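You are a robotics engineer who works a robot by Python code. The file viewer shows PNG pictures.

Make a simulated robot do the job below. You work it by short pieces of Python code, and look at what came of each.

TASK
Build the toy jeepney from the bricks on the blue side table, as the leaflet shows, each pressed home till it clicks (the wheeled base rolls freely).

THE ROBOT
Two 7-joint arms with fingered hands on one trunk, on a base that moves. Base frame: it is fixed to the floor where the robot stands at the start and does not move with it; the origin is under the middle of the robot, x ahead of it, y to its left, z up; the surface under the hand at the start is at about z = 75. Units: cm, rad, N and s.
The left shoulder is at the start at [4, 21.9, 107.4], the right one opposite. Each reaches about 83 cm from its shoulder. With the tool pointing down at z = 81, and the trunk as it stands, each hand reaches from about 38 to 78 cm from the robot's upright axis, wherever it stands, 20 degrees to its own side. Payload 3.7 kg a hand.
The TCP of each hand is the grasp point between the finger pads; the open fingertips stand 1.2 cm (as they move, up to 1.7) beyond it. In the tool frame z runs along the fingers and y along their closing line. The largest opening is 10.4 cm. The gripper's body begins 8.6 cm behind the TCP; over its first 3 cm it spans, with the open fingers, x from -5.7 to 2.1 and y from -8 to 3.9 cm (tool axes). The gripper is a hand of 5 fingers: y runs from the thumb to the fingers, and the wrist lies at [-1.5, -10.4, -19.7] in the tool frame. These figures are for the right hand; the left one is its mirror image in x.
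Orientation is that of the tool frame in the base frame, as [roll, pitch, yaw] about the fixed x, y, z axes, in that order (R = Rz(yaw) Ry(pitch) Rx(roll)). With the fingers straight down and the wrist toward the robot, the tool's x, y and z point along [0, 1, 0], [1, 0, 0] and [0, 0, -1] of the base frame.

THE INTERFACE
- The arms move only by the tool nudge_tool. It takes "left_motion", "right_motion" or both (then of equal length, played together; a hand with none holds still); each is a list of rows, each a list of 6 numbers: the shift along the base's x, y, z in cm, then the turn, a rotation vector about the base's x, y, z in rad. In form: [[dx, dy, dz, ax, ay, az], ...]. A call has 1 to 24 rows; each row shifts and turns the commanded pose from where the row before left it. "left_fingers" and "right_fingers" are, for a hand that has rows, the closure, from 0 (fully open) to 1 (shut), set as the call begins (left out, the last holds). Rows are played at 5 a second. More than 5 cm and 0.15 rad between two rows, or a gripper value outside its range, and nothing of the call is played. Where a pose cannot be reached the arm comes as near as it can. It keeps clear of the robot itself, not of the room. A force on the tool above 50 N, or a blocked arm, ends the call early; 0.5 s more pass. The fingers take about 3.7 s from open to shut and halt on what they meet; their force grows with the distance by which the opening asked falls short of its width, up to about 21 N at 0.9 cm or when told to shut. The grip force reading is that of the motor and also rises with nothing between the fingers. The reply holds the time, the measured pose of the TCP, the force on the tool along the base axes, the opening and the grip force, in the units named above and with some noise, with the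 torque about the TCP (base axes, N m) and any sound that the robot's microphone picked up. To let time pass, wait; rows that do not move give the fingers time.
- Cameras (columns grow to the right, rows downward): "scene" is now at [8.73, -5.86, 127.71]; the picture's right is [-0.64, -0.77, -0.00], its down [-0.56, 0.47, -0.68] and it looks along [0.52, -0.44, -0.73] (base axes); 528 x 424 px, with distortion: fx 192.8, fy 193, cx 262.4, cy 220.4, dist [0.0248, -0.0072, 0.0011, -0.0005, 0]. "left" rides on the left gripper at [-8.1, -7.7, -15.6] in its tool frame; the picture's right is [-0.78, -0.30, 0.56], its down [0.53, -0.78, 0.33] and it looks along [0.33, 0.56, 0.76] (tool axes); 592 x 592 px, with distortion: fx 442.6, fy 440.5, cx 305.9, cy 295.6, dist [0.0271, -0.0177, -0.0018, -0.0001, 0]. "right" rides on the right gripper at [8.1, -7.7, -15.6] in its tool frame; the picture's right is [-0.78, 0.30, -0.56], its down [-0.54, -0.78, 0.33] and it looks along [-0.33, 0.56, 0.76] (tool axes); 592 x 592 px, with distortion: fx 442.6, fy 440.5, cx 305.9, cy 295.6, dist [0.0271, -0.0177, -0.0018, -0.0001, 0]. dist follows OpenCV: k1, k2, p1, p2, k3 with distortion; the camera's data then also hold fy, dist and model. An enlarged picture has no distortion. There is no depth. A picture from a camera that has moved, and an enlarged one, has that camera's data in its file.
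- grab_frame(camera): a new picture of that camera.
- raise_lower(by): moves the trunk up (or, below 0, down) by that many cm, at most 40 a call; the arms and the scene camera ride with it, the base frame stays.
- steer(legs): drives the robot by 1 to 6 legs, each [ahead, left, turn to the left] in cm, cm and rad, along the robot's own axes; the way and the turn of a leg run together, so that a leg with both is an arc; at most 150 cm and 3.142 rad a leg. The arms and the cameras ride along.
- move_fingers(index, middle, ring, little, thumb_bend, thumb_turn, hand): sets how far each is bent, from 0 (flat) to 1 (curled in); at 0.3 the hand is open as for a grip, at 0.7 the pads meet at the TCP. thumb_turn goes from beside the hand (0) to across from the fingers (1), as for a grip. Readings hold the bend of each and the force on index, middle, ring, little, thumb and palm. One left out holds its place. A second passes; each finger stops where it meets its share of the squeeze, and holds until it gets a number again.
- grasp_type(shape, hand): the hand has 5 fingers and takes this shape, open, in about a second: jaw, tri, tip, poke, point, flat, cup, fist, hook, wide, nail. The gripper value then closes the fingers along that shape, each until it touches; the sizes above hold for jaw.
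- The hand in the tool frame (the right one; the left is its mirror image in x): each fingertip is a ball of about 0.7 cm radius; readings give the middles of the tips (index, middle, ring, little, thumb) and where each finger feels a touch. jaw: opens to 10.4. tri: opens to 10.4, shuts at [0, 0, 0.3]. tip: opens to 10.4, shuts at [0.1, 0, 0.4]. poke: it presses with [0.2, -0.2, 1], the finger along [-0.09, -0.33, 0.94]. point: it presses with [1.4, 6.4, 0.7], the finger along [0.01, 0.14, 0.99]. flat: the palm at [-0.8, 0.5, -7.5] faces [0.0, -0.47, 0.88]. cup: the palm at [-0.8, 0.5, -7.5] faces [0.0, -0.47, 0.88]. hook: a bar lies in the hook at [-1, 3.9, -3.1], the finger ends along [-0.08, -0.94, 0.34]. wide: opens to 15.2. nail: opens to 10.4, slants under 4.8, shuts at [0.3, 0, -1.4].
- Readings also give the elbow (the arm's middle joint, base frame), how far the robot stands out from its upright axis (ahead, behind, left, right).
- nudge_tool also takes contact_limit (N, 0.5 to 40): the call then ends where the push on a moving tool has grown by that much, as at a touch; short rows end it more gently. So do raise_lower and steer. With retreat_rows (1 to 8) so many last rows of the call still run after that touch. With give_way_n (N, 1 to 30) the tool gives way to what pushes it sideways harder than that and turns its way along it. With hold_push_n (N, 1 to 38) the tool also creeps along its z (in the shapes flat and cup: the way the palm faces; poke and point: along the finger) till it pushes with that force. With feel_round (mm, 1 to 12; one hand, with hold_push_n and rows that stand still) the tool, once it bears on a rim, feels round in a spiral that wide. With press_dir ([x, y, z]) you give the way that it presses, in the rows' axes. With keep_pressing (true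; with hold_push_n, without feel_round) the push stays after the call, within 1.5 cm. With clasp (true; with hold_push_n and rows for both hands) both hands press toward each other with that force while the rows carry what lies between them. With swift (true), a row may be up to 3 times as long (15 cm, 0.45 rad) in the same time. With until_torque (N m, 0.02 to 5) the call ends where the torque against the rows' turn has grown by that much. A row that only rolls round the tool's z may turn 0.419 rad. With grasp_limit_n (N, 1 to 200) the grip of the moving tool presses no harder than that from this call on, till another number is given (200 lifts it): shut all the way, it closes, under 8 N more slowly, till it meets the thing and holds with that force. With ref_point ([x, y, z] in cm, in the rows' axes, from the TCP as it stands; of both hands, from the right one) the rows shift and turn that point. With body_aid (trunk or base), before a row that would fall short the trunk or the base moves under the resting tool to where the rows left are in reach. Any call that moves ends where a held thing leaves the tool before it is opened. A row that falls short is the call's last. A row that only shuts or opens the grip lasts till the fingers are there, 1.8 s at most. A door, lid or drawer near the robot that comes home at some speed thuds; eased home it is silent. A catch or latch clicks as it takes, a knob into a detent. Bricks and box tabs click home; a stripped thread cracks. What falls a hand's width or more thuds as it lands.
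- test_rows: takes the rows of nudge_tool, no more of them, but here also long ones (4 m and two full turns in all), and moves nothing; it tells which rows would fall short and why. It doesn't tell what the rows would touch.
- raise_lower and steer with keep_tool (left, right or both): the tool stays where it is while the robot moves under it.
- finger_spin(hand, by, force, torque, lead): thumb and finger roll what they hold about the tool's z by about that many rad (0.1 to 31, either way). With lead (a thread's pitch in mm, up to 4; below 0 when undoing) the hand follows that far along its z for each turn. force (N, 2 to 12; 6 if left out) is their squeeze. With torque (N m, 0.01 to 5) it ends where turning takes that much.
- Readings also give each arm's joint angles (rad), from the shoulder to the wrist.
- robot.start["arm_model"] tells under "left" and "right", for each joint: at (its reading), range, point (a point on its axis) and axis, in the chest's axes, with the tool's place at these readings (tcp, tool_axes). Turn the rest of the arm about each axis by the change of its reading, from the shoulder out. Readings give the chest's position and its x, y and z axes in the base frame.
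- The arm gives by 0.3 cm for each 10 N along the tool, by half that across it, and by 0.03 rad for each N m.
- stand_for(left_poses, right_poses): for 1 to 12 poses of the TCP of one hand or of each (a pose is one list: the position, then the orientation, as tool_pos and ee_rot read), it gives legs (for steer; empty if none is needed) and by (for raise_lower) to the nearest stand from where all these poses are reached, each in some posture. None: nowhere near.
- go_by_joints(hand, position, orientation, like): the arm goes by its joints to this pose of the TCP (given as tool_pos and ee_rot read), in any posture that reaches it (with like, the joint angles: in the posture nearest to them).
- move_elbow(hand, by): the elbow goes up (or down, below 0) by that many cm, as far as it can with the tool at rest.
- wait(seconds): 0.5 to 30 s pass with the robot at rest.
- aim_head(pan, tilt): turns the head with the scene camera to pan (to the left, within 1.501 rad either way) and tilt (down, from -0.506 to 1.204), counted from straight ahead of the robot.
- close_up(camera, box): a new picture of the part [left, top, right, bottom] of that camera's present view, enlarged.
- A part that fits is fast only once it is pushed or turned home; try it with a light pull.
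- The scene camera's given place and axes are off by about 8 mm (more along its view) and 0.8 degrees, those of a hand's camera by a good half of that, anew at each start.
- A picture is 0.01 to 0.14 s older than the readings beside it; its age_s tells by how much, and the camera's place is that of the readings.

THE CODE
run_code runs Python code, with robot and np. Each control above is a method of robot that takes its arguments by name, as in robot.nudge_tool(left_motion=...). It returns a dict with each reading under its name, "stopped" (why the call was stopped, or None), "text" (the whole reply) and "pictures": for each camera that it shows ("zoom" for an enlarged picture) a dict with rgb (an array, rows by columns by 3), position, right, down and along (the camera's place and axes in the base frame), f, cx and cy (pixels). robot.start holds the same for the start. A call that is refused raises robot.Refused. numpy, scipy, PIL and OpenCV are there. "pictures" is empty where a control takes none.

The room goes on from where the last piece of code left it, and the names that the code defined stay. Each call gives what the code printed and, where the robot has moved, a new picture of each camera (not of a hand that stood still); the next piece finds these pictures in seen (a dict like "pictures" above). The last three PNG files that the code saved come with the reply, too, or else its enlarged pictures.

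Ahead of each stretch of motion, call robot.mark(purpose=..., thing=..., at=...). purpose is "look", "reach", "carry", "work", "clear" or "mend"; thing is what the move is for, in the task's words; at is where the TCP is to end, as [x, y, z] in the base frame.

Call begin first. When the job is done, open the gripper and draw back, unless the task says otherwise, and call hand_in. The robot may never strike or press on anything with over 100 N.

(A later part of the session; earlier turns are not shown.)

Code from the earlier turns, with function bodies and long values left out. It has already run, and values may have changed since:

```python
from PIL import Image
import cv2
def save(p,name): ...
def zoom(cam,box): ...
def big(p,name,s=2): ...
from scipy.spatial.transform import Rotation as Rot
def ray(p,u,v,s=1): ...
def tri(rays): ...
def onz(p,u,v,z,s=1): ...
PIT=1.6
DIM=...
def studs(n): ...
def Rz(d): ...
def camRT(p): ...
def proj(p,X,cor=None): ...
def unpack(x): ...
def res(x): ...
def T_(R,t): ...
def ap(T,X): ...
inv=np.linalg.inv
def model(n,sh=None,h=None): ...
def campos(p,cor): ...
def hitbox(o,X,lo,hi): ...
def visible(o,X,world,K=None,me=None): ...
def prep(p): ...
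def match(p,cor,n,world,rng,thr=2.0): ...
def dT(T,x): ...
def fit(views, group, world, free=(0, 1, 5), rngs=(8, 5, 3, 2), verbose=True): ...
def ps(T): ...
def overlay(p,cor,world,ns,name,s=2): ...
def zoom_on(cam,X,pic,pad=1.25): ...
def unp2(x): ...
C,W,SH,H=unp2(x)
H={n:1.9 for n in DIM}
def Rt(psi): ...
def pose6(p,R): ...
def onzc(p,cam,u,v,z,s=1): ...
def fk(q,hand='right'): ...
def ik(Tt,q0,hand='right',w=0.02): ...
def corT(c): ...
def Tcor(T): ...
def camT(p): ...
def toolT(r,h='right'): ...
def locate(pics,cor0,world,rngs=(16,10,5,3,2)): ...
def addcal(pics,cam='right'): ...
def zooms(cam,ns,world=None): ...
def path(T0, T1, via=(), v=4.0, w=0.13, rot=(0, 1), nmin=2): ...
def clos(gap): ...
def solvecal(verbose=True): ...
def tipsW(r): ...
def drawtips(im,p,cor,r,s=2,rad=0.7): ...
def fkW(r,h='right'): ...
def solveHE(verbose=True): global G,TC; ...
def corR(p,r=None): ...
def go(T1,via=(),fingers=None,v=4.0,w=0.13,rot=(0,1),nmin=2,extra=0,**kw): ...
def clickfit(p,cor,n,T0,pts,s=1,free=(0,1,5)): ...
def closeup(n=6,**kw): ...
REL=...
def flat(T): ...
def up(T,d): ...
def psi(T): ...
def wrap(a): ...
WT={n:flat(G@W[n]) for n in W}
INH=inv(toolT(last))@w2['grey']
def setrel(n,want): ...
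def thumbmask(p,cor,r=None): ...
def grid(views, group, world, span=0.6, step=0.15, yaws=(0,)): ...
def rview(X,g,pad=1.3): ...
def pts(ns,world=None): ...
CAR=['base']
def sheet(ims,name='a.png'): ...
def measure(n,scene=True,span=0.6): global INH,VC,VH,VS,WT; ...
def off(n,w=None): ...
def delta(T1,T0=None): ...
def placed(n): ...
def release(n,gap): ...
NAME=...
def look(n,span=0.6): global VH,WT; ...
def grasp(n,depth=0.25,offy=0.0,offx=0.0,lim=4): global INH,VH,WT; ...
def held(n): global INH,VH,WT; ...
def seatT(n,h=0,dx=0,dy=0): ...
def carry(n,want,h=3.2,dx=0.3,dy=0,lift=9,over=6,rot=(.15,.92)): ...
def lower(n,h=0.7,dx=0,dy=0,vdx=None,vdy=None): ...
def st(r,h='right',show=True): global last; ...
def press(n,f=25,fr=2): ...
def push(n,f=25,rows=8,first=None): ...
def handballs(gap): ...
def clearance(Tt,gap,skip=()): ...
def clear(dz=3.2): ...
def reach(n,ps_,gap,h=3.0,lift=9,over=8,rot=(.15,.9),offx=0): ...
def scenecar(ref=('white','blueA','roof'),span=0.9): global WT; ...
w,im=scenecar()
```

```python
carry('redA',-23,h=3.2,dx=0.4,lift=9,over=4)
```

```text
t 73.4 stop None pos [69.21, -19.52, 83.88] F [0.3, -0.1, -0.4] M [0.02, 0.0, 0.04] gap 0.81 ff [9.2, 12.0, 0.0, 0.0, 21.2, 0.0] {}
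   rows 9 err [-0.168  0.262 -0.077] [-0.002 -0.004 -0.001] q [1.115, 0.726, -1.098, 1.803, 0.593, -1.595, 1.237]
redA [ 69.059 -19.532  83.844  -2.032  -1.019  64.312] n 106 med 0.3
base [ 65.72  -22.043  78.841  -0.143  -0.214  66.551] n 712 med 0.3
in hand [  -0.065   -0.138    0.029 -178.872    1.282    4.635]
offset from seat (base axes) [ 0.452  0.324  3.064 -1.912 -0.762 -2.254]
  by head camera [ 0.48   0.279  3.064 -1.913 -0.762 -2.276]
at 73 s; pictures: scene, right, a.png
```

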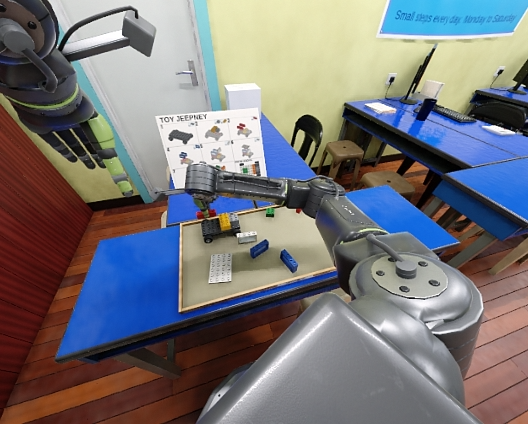

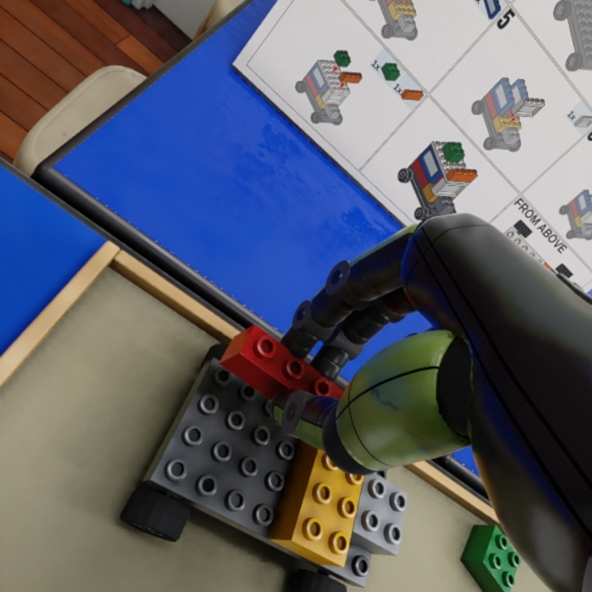

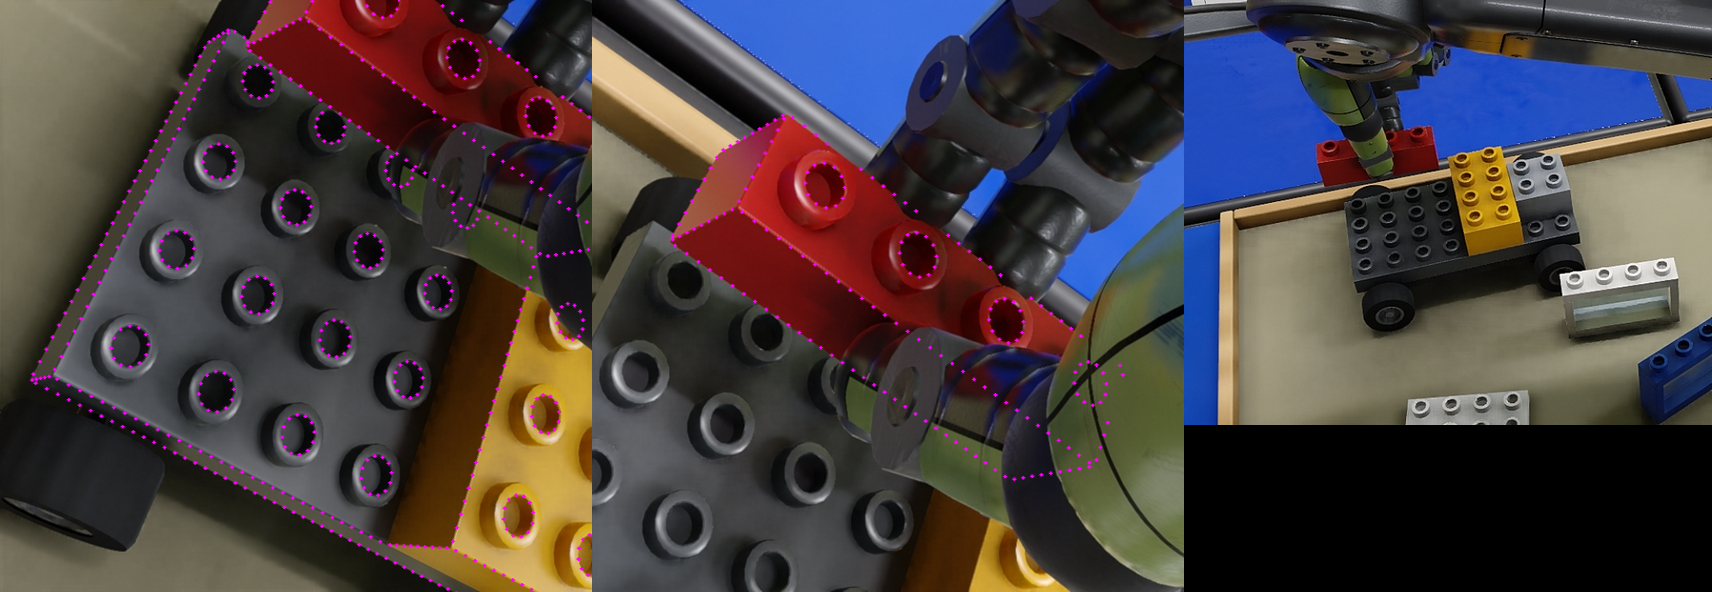

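```python
lower('redA',0.75,dx=0.12,vdx=0.4); print(last['right_fingertips'])
```

```text
t 75.1 stop None pos [69.49, -20.04, 81.83] F [0.5, 0.0, -0.3] M [-0.01, 0.0, 0.01] gap 0.75 ff [8.3, 13.6, 0.0, 0.0, 21.9, 0.0] {}
   rows 6 err [ 0.103 -0.1    0.27 ] [ 0.007 -0.001 -0.002] q [1.084, 0.74, -1.098, 1.758, 0.614, -1.522, 1.182]
redA [ 69.339 -19.968  81.825   0.16   -1.212  69.589] n 107 med 0.2
base [ 65.683 -21.9    78.937  -0.016  -0.196  66.506] n 654 med 0.3
in hand [   0.019   -0.166    0.001 -178.698    1.928    1.497]
offset from seat (base axes) [ 0.039 -0.184  0.957  0.214 -1.012  3.084]
[[0.83, 1.1, 0.43], [-0.75, 1.03, 0.4], [-2.55, -0.37, -6.71], [-3.72, -0.67, -7.0], [-0.02, -1.4, 0.31]]
at 75 s; pictures: scene, right, a.png
```

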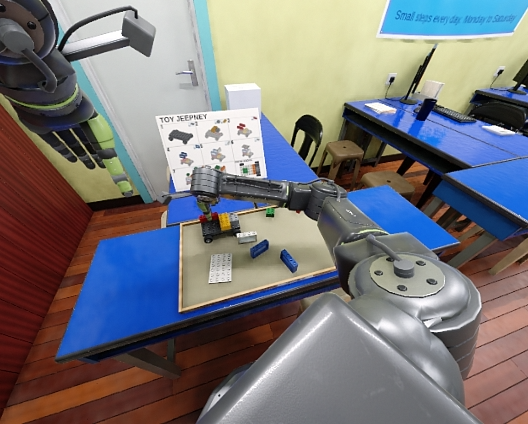

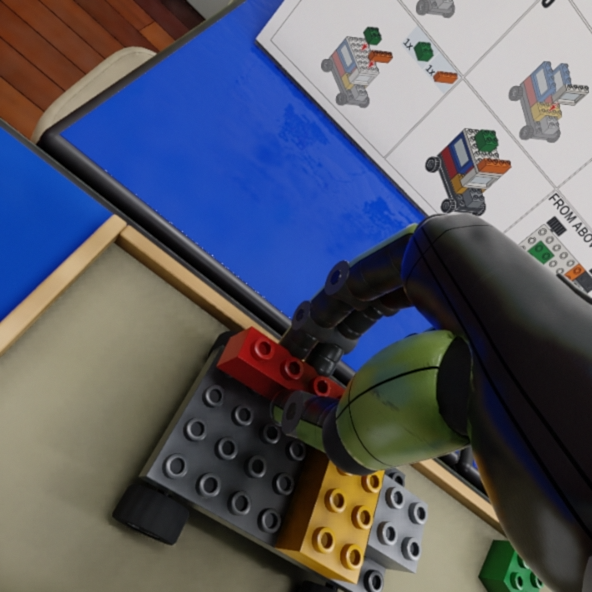

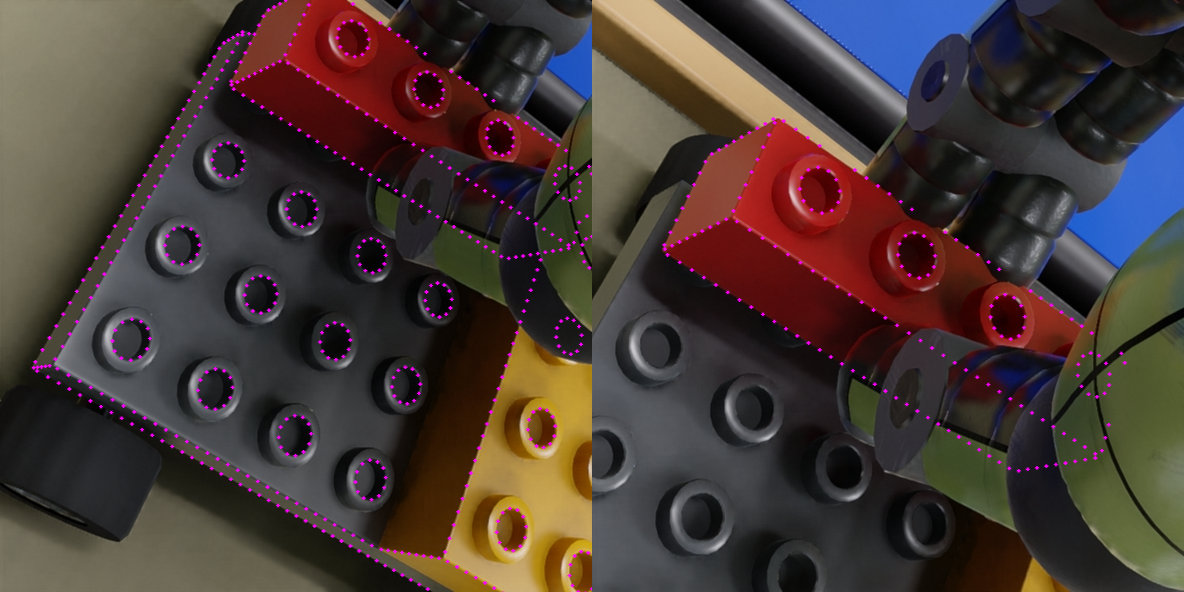

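```python
def trim(n,h=0.6,dx=0,dy=0,gain=1.0):
    d=delta(seatT(n,h,dx,dy)); d[:2]*=gain
    st(robot.nudge_tool(right_motion=[(d/2).tolist()]*2,contact_limit=4)); print('   cmd',d); measure(n,span=0.3,scene=False)
trim('redA',0.62,dx=0.03,gain=0.8); print(last['right_fingertips'])
```

```text
t 76.0 stop None pos [69.41, -20.0, 81.45] F [0.6, 0.1, -0.1] M [-0.04, -0.02, 0.02] gap 0.75 ff [8.3, 13.7, 0.0, 0.0, 21.9, 0.0] {}
   cmd [-0.14   0.048 -0.336 -0.018  0.004 -0.054]
redA [ 69.261 -19.917  81.451  -0.023   0.105  66.437] n 107 med 0.2
base [ 65.718 -21.854  78.874   0.054  -0.236  66.502] n 629 med 0.29
in hand [   0.021   -0.169   -0.005 -178.79     1.927    1.5  ]
offset from seat (base axes) [-0.001 -0.075  0.646 -0.077  0.341 -0.066]
[[0.83, 1.1, 0.43], [-0.75, 1.03, 0.4], [-2.55, -0.37, -6.71], [-3.72, -0.67, -7.0], [-0.02, -1.4, 0.31]]
at 76 s; pictures: scene, right, a.png
```

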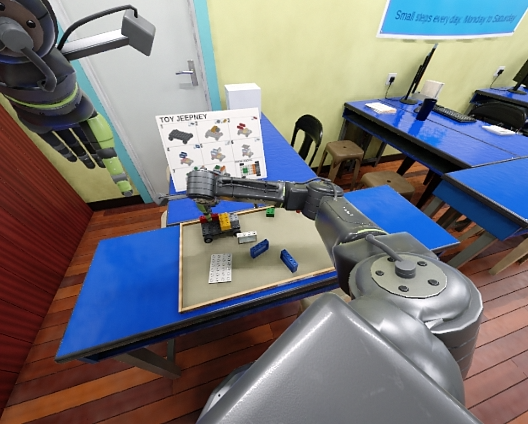

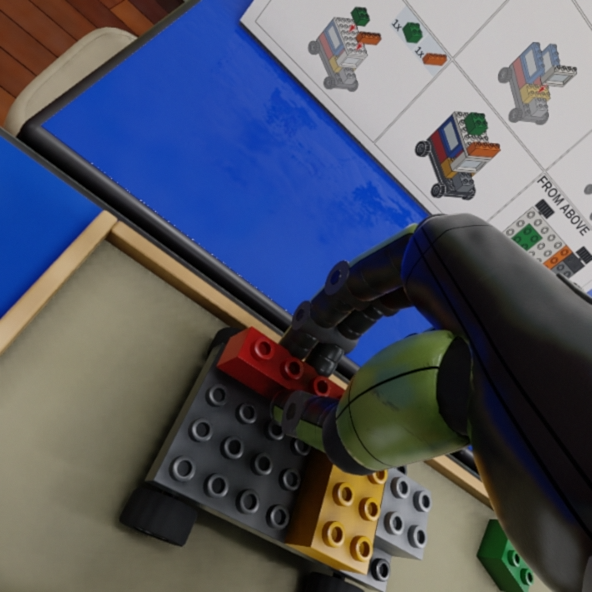

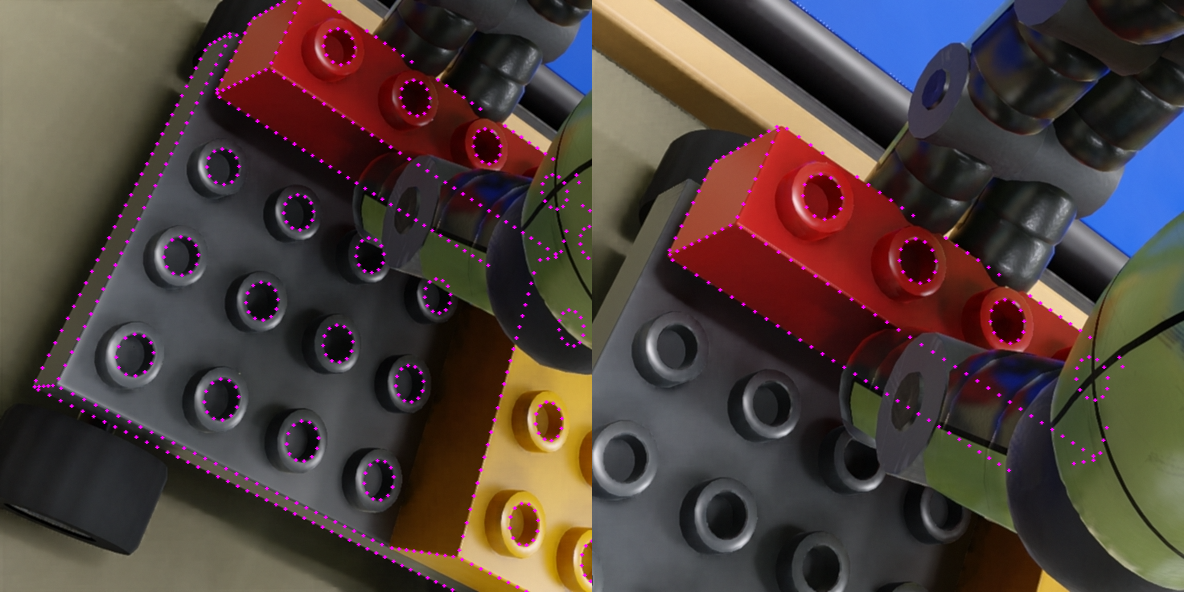

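```python
def fix(n,g=0.8):
    d=delta(seatT(n,off(n)[2])); return np.r_[d[:2]*g,0,0,0,0]
push('redA',15,rows=8,first=fix('redA'))
```

```text
t 78.0 stop None pos [69.56, -19.85, 80.72] F [-1.15, 0.34, 12.26] M [0.07, 0.06, 0.0] gap 0.74 ff [7.9, 15.4, 0.0, 0.0, 24.3, 0.0] {'heard': 'click'}
redA [ 69.38  -19.637  80.849  -0.451   0.08   66.384] n 107 med 0.16
base [ 65.934 -21.645  78.846  -0.151  -0.222  66.625] n 600 med 0.3
in hand [   0.126   -0.242   -0.14  -178.707    1.531    1.73 ]
offset from seat (base axes) [ 0.018  0.029  0.065 -0.301  0.302 -0.24 ]
at 78 s; pictures: scene, right, a.png
```

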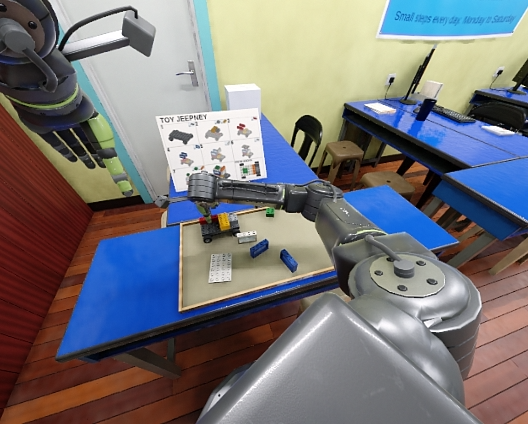

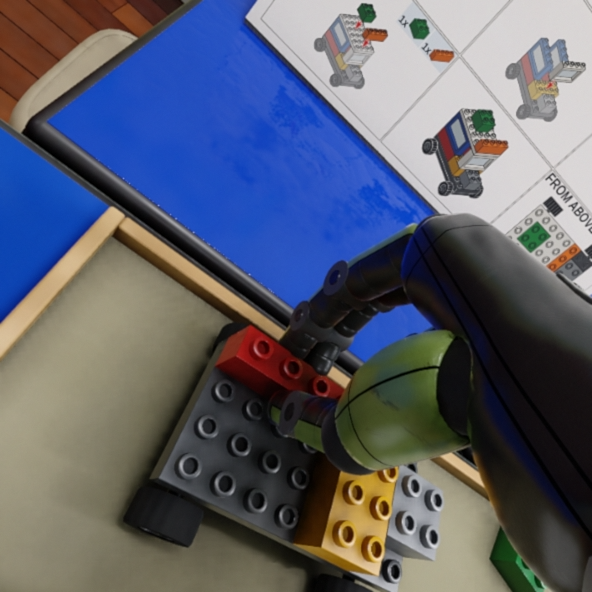

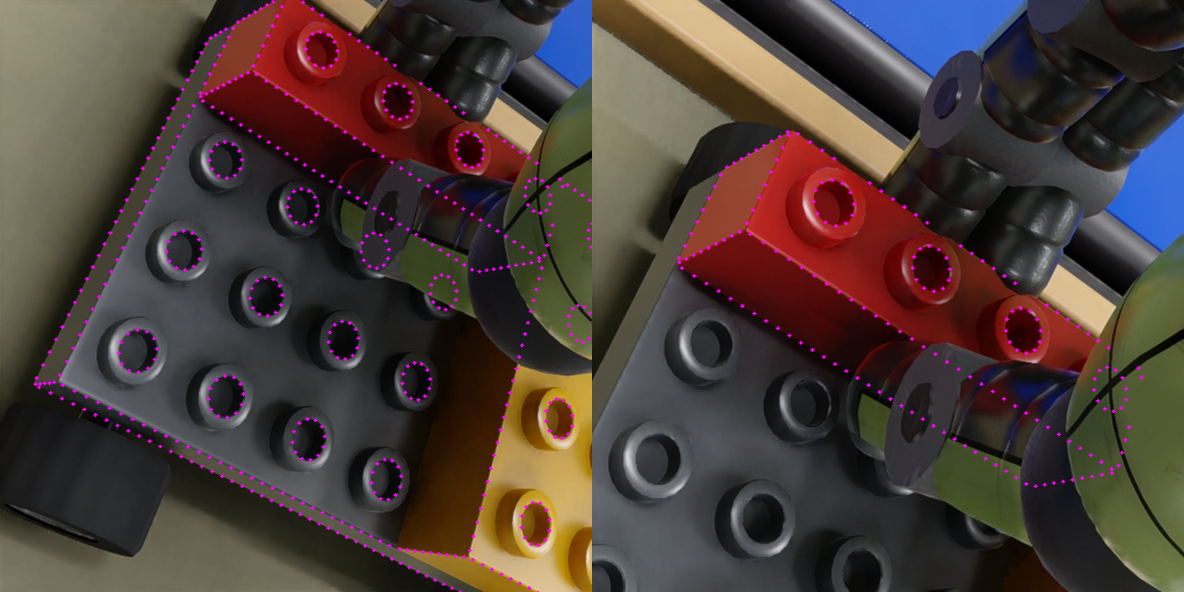

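```python
def ease(extra=0.05):
    dz=max(0,last['right_contact_force'][2])*0.068+extra
    return st(robot.nudge_tool(right_motion=[[0,0,dz/2,0,0,0]]*2))
print(last['right_contact_force']); ease()
measure('redA',span=0.45,scene=False)
release('redA',3.0)
reach('redB',ps(WT['redB'])[5]+90,3.2,lift=9)
```

```text
[-1.0, 0.4, 15.1]
t 78.9 stop None pos [69.4, -19.94, 80.83] F [0.3, -1.3, 0.4] M [-0.01, 0.04, -0.04] gap 0.68 ff [8.0, 15.8, 0.0, 0.1, 22.2, 0.0] {}
redA [ 69.269 -19.7    80.858  -0.64    0.246  66.613] n 109 med 0.14
base [ 65.836 -21.733  78.844  -0.348  -0.08   66.837] n 609 med 0.32
in hand [   0.173   -0.211   -0.038 -179.462    1.902    1.493]
offset from seat (base axes) [ 0.023  0.032  0.075 -0.291  0.328 -0.221]
t 80.7 stop None pos [69.36, -19.93, 80.82] F [0.3, -0.17, 0.09] M [-0.01, -0.03, 0.01] gap 3.12 ff [0.0, 0.1, 0.0, 0.0, 0.0, 0.1] {}
t 83.9 stop None pos [55.24, -52.52, 80.83] F [-0.1, -0.1, -0.6] M [-0.01, 0.01, -0.04] gap 3.21 ff [0.1, 0.0, 0.1, 0.1, 0.0, 0.1] {}
   rows 14 err [0.141 0.015 0.272] [ 0.003 -0.003 -0.004] q [0.785, 1.621, -1.051, 1.477, 2.023, -0.749, -0.654]
redB [ 55.001 -52.518  77.659   0.      0.    -72.914] n 145 med 0.35
at 84 s; pictures: scene, right, a.png
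```

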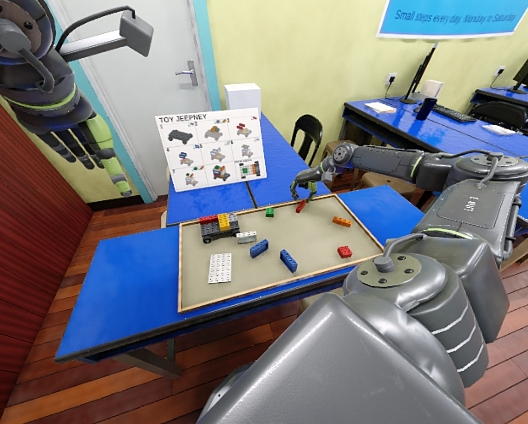

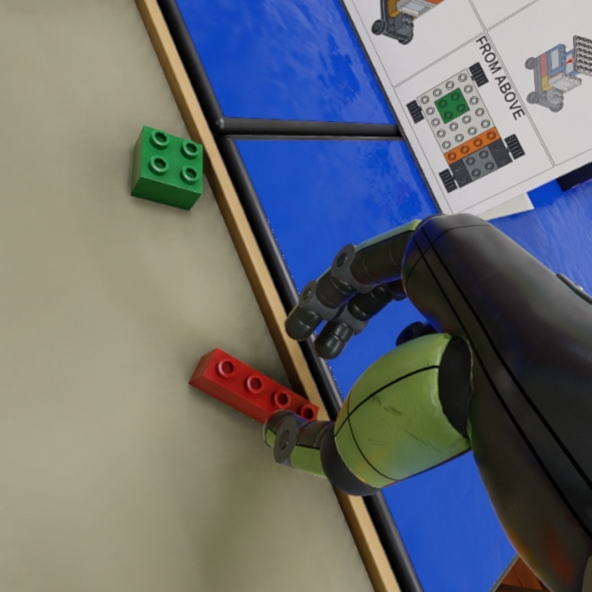

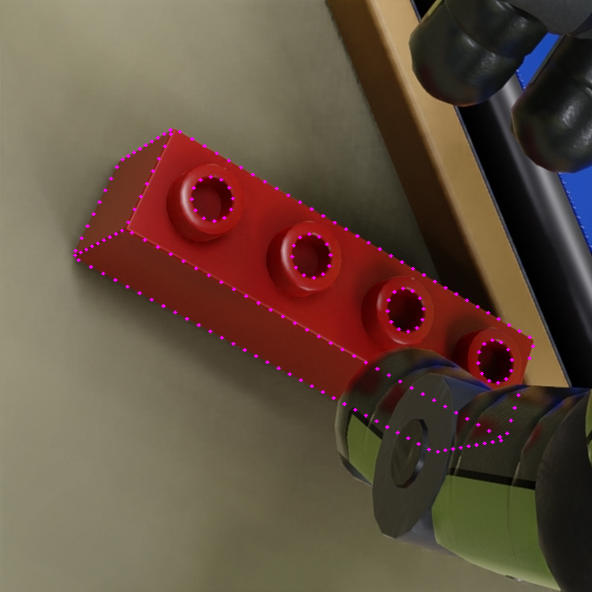

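```python
def grasp(n,depth=0.25,offy=0.0,offx=0.0,lim=4,gap=None):
    global WT,INH,VH
    a=ps(WT[n])[5]; cur=psi(toolT(last)); a=cur+((a-cur+45)%90-45); R=Rt(a)
    Tg=T_(R,WT[n][:3,3]+R@[offx,offy,depth])
    r=go(Tg,via=[Tg[:3,3]+[0,0,2.4]]*2,v=1.0,rot=(0,.5),contact_limit=lim,fingers=None if gap is None else clos(gap))
    if r['stopped'] is None and np.linalg.norm(r['right_contact_force'])<3:
        closeup()
    held(n)
grasp('redB',0.1,offy=-0.2,offx=0.15,gap=2.8)
```

```text
t 85.9 stop None pos [54.66, -52.5, 77.19] F [-0.8, -0.1, 0.4] M [-0.02, 0.01, 0.0] gap 2.67 ff [0.0, 0.1, 0.0, 0.1, 0.0, 0.1] {}
   rows 6 err [-0.105 -0.066 -0.369] [ 0.003 -0.003  0.001] q [0.737, 1.607, -1.107, 1.466, 2.084, -0.654, -0.728]
t 87.4 stop None pos [54.65, -52.53, 77.21] F [0.2, -0.03, 0.3] M [0.03, 0.0, 0.01] gap 0.97 ff [10.7, 9.6, 0.1, 0.0, 20.4, 0.0] {}
   tips [[0.98, 1.09, 0.33], [-0.89, 1.29, 0.33], [-2.55, -0.72, -6.09], [-3.61, -0.73, -6.63], [0.01, -1.25, 0.33]] [[0.85, 0.78, 0.34], [-0.86, 0.79, 0.22], None, None, [0.09, -0.87, 0.3]]
redB [ 54.693 -52.664  77.518  -1.439  -0.413 -68.252] n 107 med 0.3
in hand [ -0.14    0.003  -0.309 178.404   0.515 175.279]
at 87 s; pictures: scene, right, a.png
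```

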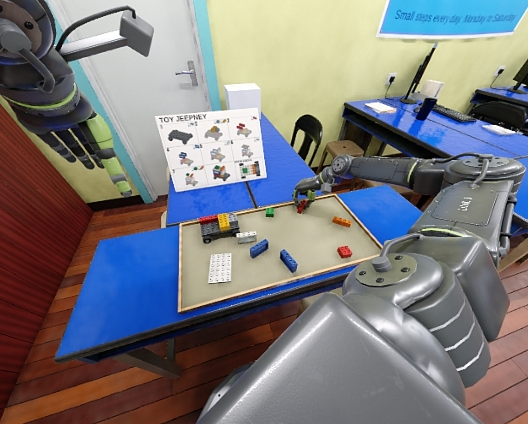

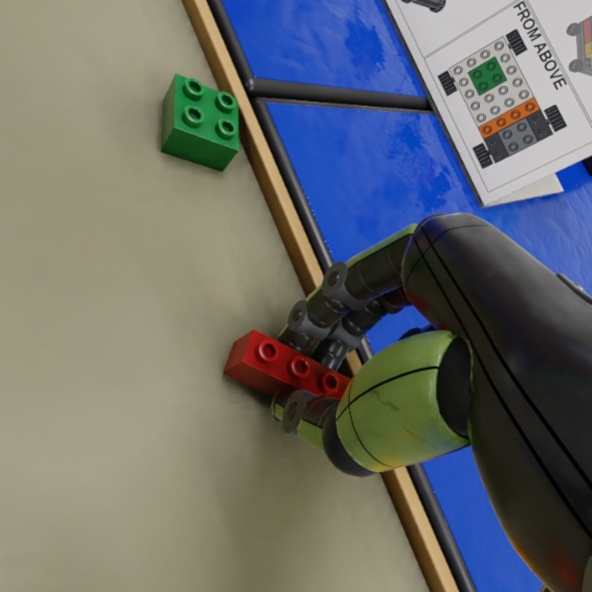

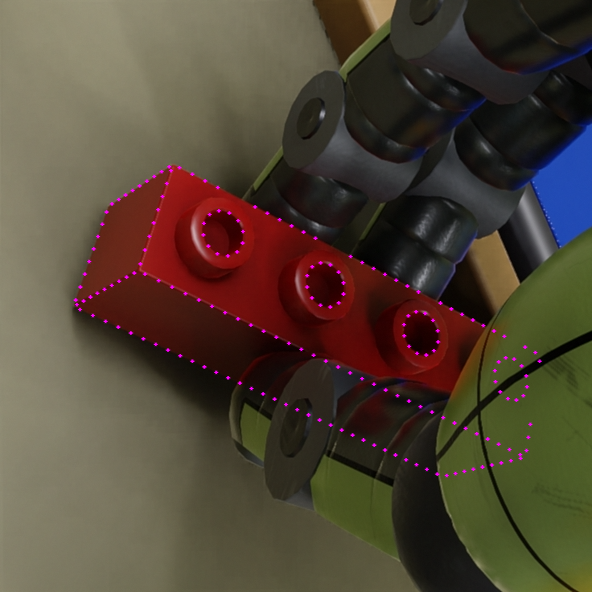

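```python
ERR=np.zeros(3)
def go(T1,via=(),fingers=None,v=4.0,w=0.13,rot=(0,1),nmin=2,extra=0,k=0.0,**kw):
    global ERR
    T0=toolT(last); T0[:3,3]-=k*np.clip(ERR,-.3,.3)
    rows=path(T0,T1,via,v,w,rot,nmin)+[[0.]*6]*extra
    if fingers is not None: kw['right_fingers']=fingers
    r=st(robot.nudge_tool(right_motion=rows,**kw)); e=toolT(r); ERR=e[:3,3]-T1[:3,3]; print('   rows',len(rows),'err',ERR,Rot.from_matrix(e[:3,:3]@T1[:3,:3].T).as_rotvec(),'q',r['right_joint angles']); return r
carry('redB',-23,h=3.2,dx=0.4,lift=11,over=6)
```

```text
t 90.7 stop None pos [65.26, -17.19, 83.8] F [-0.5, 0.4, 0.4] M [0.02, 0.02, 0.02] gap 0.88 ff [12.2, 8.8, 0.1, 0.0, 20.8, 0.0] {}
   rows 14 err [0.142 0.165 0.127] [0.003 0.001 0.007] q [1.073, 0.693, -1.073, 1.932, 0.574, -1.78, 1.41]
redB [  65.135  -17.248   84.143    0.215   -0.521 -117.501] n 104 med 0.2
base [ 65.741 -21.723  78.916  -0.216  -0.481  65.629] n 255 med 0.33
in hand [ -0.104  -0.076  -0.346 178.806   1.265 179.98 ]
offset from seat (base axes) [ 0.67  -0.02   3.283  0.002  1.013 -3.126]
  by head camera [ 0.673 -0.016  3.283  0.002  1.013 -3.131]
at 91 s; pictures: scene, right, a.png
```

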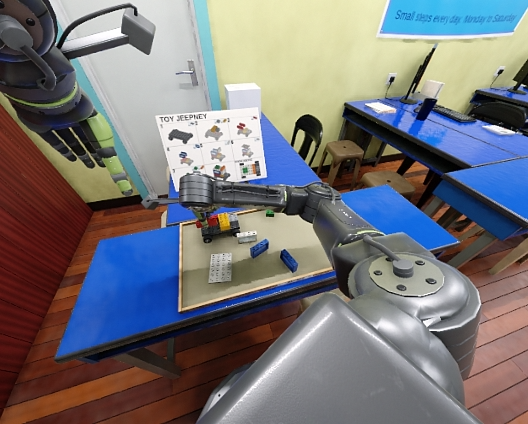

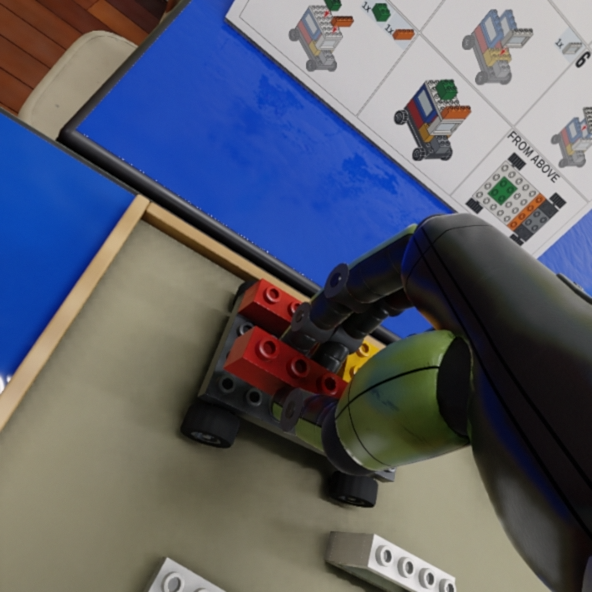

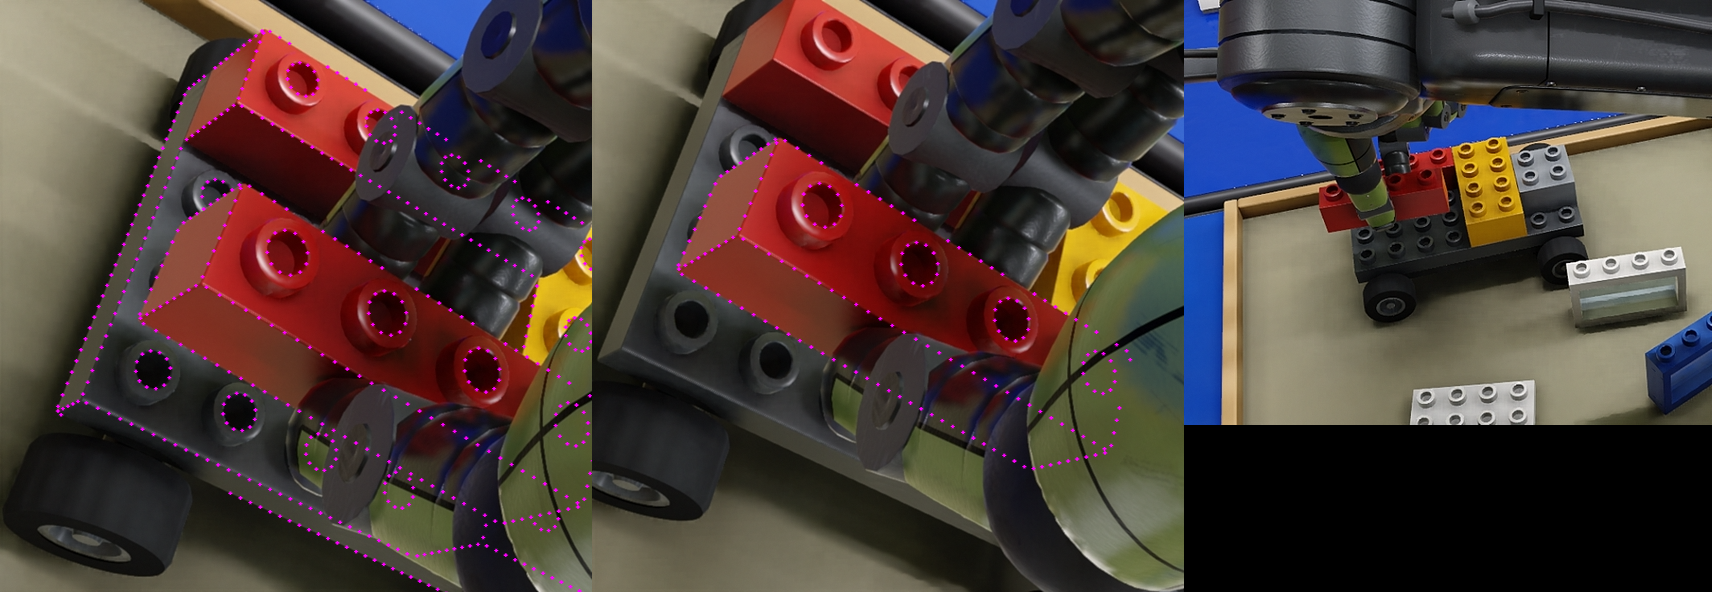

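```python
def fingermask(p,cor):
    Tt=toolT(last); o=campos(p,cor); m=p['mask'].astype(np.uint8)
    for k in (0,1):
        x,y,z=last['right_fingertips'][k]; prev=None
        for X,rad in [([x,y,z],.8),([x,.85*y+1.2,-1.0],.95),([x,.62*y+2.7,-3.0],1.1),([x,3.2,-7.],1.3)]:
            X=ap(Tt,X); d=(X-o)/np.linalg.norm(X-o); a=np.cross(d,[0,0,1]);a/=np.linalg.norm(a);b=np.cross(d,a)
            u=proj(p,[X+rad*(a*np.cos(t)+b*np.sin(t)) for t in np.arange(24)*np.pi/12],cor)
            if prev is not None: cv2.fillConvexPoly(m,cv2.convexHull(np.r_[u,prev].astype(np.int32)),1)
            prev=u
    p['mask']=m>0
def measure(n,scene=True,span=0.6):
    global WT,INH,VC,VH,VS
    g=robot.grab_frame(camera='right')['pictures']['right']; WT[n]=toolT(last)@INH
    X=pts(CAR); xl=ap(inv(WT['base']),X)[:,0]
    VC=[rview(X[xl>-0.5],g,1.1),rview(X[xl<0.5],g,1.1)]; VH=[rview(pts([n]),g)]
    for v in VC: fingermask(*v)
    if scene: WT=grid(VH,[n],WT,0.2,0.1,yaws=(-5,-2.5,0,2.5,5))
    WT=fit(VH,[n],WT,free=(0,1,5),rngs=(14,8),verbose=False); WT=fit(VH,[n],WT,free=range(6),rngs=(10,6,3,2)); INH=inv(toolT(last))@WT[n]
    WT=grid(VC,CAR,WT,span); WT=fit(VC,CAR,WT,free=(0,1,2,5),rngs=(8,5),verbose=False); WT=fit(VC,CAR,WT,free=range(6),rngs=(5,3,2))
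    print('in hand',ps(INH)); print('offset from seat (base axes)',off(n))
    ims=[overlay(*VC[1 if REL[n][0,3]<0 else 0],WT,CAR+[n],None,1),overlay(*VH[0],WT,[n],None,1)]
    gs=robot.grab_frame(camera='scene')['pictures']['scene']; p=zoom_on('scene',pts(CAR+[n]),gs,1.2); VS=[(p,C['scene'])]
    try:
        w=grid(VS,CAR+[n],WT,0.7,0.14); w=fit(VS,CAR+[n],w,rngs=(4,2),verbose=False); w=fit(VS,CAR,w,rngs=(2,2),verbose=False); w=fit(VS,[n],w,free=(0,1),rngs=(2,2),verbose=False)
        print('  by head camera',off(n,w)[:2],'car yaw',ps(w['base'])[5].round(2))
    except Exception as e: print('head view failed',e)
    if scene: ims.append(p['rgb'])
    sheet(ims)
def lower(n,h=0.7,dx=0,dy=0,vdx=None,vdy=None):
    T1=seatT(n,h,dx,dy); hv=(off(n)[2]+h)/2; vx=dx if vdx is None else vdx; vy=dy if vdy is None else vdy
    go(T1,via=[seatT(n,hv+0.5,vx,vy)[:3,3],seatT(n,hv-0.5,vx,vy)[:3,3]],v=0.8,rot=(0,.6),contact_limit=3,k=0.5); measure(n,span=0.3,scene=False)
lower('redB',0.72,dx=0.08,vdx=0.4)
```

```text
t 92.4 stop None pos [64.93, -17.7, 81.16] F [0.0, -0.6, -0.2] M [-0.03, 0.0, 0.01] gap 0.87 ff [11.7, 9.2, 0.0, 0.0, 20.9, 0.0] {}
   rows 6 err [-0.09  -0.013 -0.074] [-0.001  0.001 -0.003] q [1.009, 0.742, -1.079, 1.948, 0.548, -1.674, 1.389]
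redB [  64.805  -17.748   81.529    0.179    0.419 -113.635] n 104 med 0.16
base [ 65.694 -21.712  78.782  -0.639  -0.228  65.763] n 178 med 0.26
in hand [ -0.085  -0.085  -0.373 178.745   1.221 179.094]
offset from seat (base axes) [ 0.061  0.008  0.841  0.463 -0.195  0.6  ]
  by head camera [0.061 0.065] car yaw 66.01
at 92 s; pictures: scene, right, a.png
```

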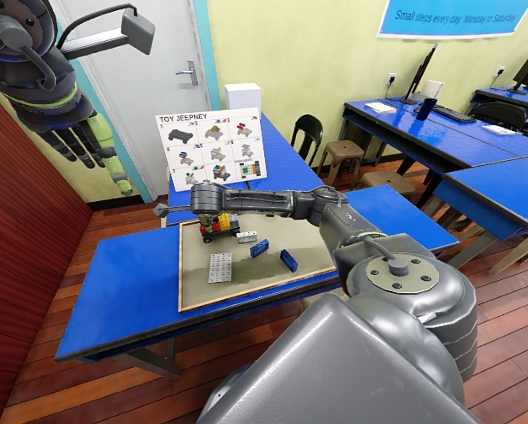

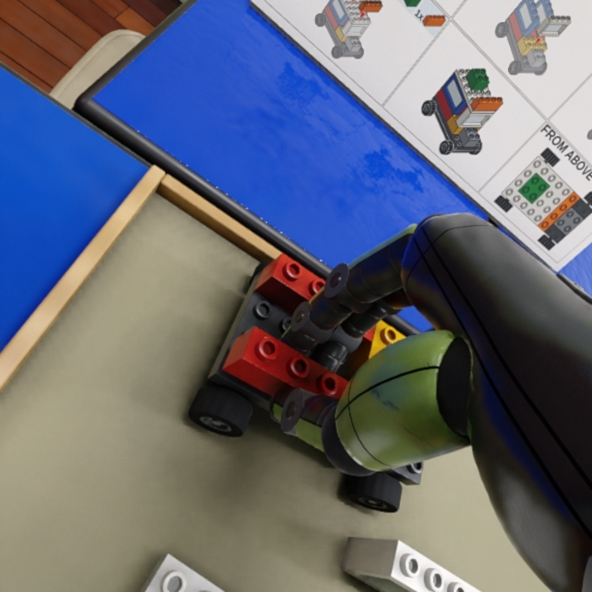

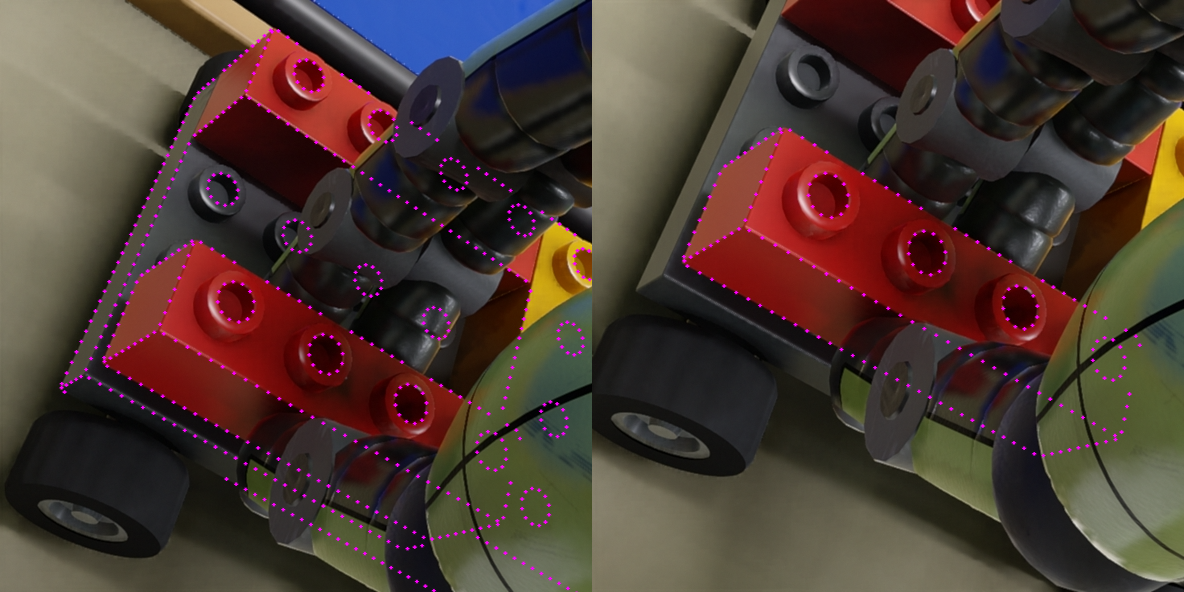

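```python
def fix(n,g=0.8,h=0.6):
    d=delta(seatT(n,min(h,off(n)[2]))); d[3:5]=0
    o=off(n); dxy=-(WT['base'][:3,:3]@[o[0]-0.015,o[1]-0.02,0])[:2]
    return np.r_[dxy*g,d[2],0,0,d[5]*g]
push('redB',15,rows=8,first=fix('redB'))
```

```text
t 94.3 stop None pos [65.02, -17.6, 80.46] F [-1.47, 0.66, 13.22] M [-0.02, -0.05, 0.0] gap 0.89 ff [17.8, 8.4, 0.1, 0.0, 23.0, 0.0] {}
redB [  64.872  -17.652   80.867    0.826   -1.035 -114.521] n 104 med 0.19
base [ 65.763 -21.603  78.819  -0.771  -0.303  65.752] n 153 med 0.25
in hand [ -0.094  -0.098  -0.414 178.822   3.193 179.383]
offset from seat (base axes) [ 0.048  0.007  0.143 -0.053  1.341 -0.254]
  by head camera [0.057 0.023] car yaw 66.24
at 94 s; pictures: scene, right, a.png
```

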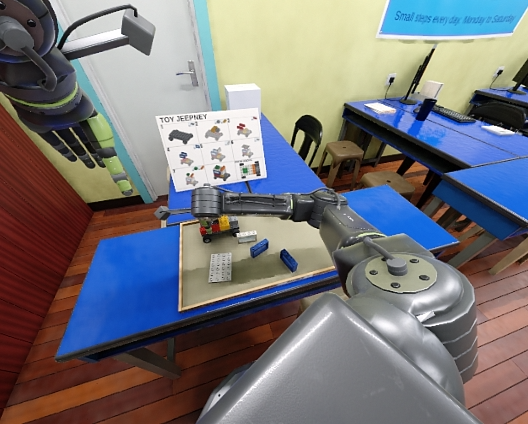

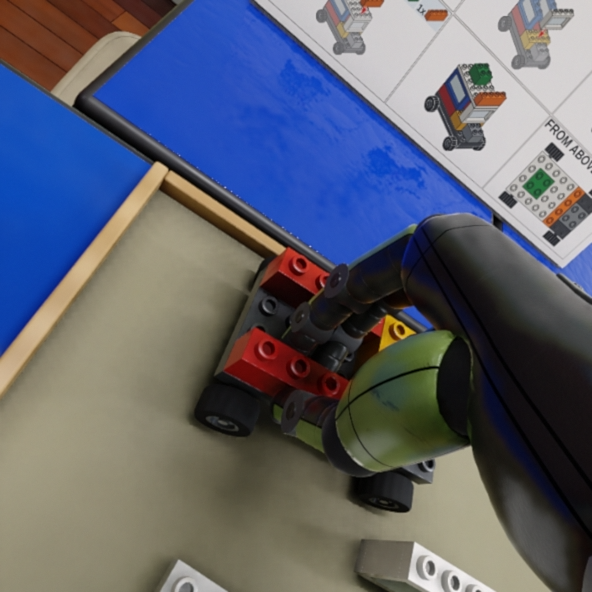

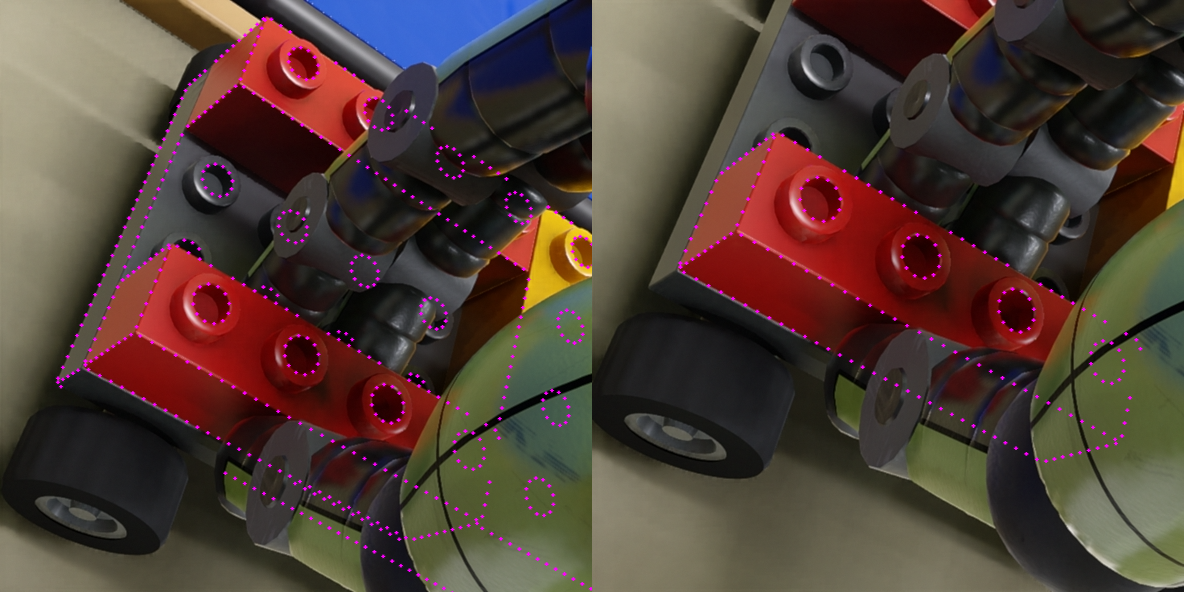

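```python
print(last['right_touch'],last['right_fingertips'],last['right_contact_force'])
ay=WT['base'][:3,1]*(-0.025)
r=st(robot.nudge_tool(right_motion=[[0,0,0,*ay]]*2+[[0.]*6]*5,hold_push_n=25,press_dir=[0,0,-1])); print(last['right_touch']); measure('redB',span=0.6,scene=False)
```

```text
[[0.66, 0.87, 0.69], [-0.89, 0.71, 0.37], None, None, [0.13, -0.98, 0.35]] [[0.8, 1.15, 0.35], [-0.96, 1.27, 0.25], [-2.47, -0.34, -6.61], [-3.72, -0.46, -6.88], [0.08, -1.28, 0.29]] [-1.2, 1.1, 14.7]
t 96.0 stop None pos [65.04, -17.56, 80.3] F [-1.7, 0.9, 24.09] M [-0.03, -0.06, -0.05] gap 0.83 ff [26.6, 9.9, 0.0, 0.0, 25.7, 0.1] {'heard': 'click, pop, click'}
[[0.78, 0.93, 0.78], [-0.8, 0.58, 0.29], None, None, [0.19, -0.93, 0.24]]
redB [  64.875  -17.491   80.724    1.053    0.124 -114.371] n 105 med 0.15
base [ 65.795 -21.407  78.733  -0.761  -0.345  65.864] n 159 med 0.19
in hand [  0.031  -0.159  -0.431 178.267   5.001 179.217]
offset from seat (base axes) [ 0.009  0.015  0.084 -0.293  0.225 -0.232]
  by head camera [ 0.024 -0.009] car yaw 66.37
at 96 s; pictures: scene, a.png
```

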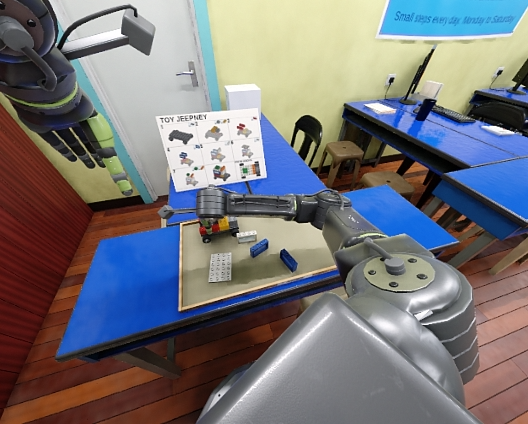

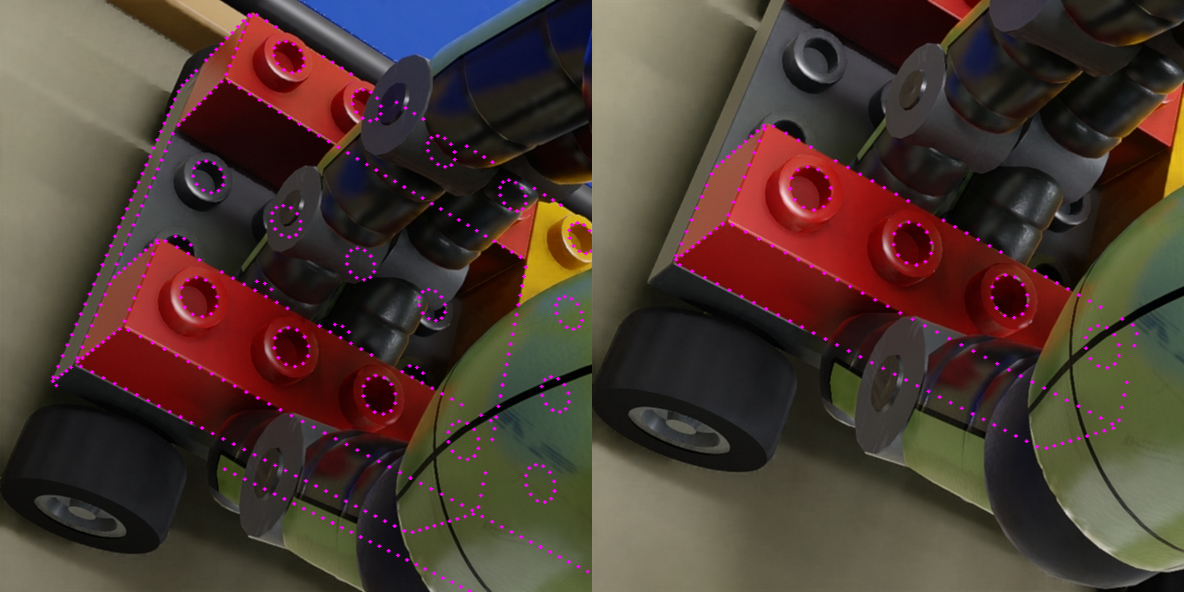

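```python
dz=last['right_contact_force'][2]*0.062+0.35
r=st(robot.nudge_tool(right_motion=[[0,0,dz/4,*(-ay/4)]]*4)); measure('redB',span=0.6,scene=False)
```

```text
t 97.2 stop None pos [65.06, -17.75, 80.77] F [0.1, 0.1, -1.2] M [0.02, 0.01, -0.04] gap 0.78 ff [11.6, 9.6, 0.0, 0.0, 20.5, 0.1] {}
redB [  64.918  -17.746   81.096    0.672    1.173 -113.748] n 106 med 0.16
base [ 65.89  -21.618  79.013  -0.264  -1.492  66.513] n 154 med 0.25
in hand [ -0.04   -0.123  -0.331 179.312   1.719 178.682]
offset from seat (base axes) [ 0.017  0.025  0.091 -0.414  0.321 -0.259]
  by head camera [0.025 0.016] car yaw 66.95
at 97 s; pictures: scene, right, a.png
```

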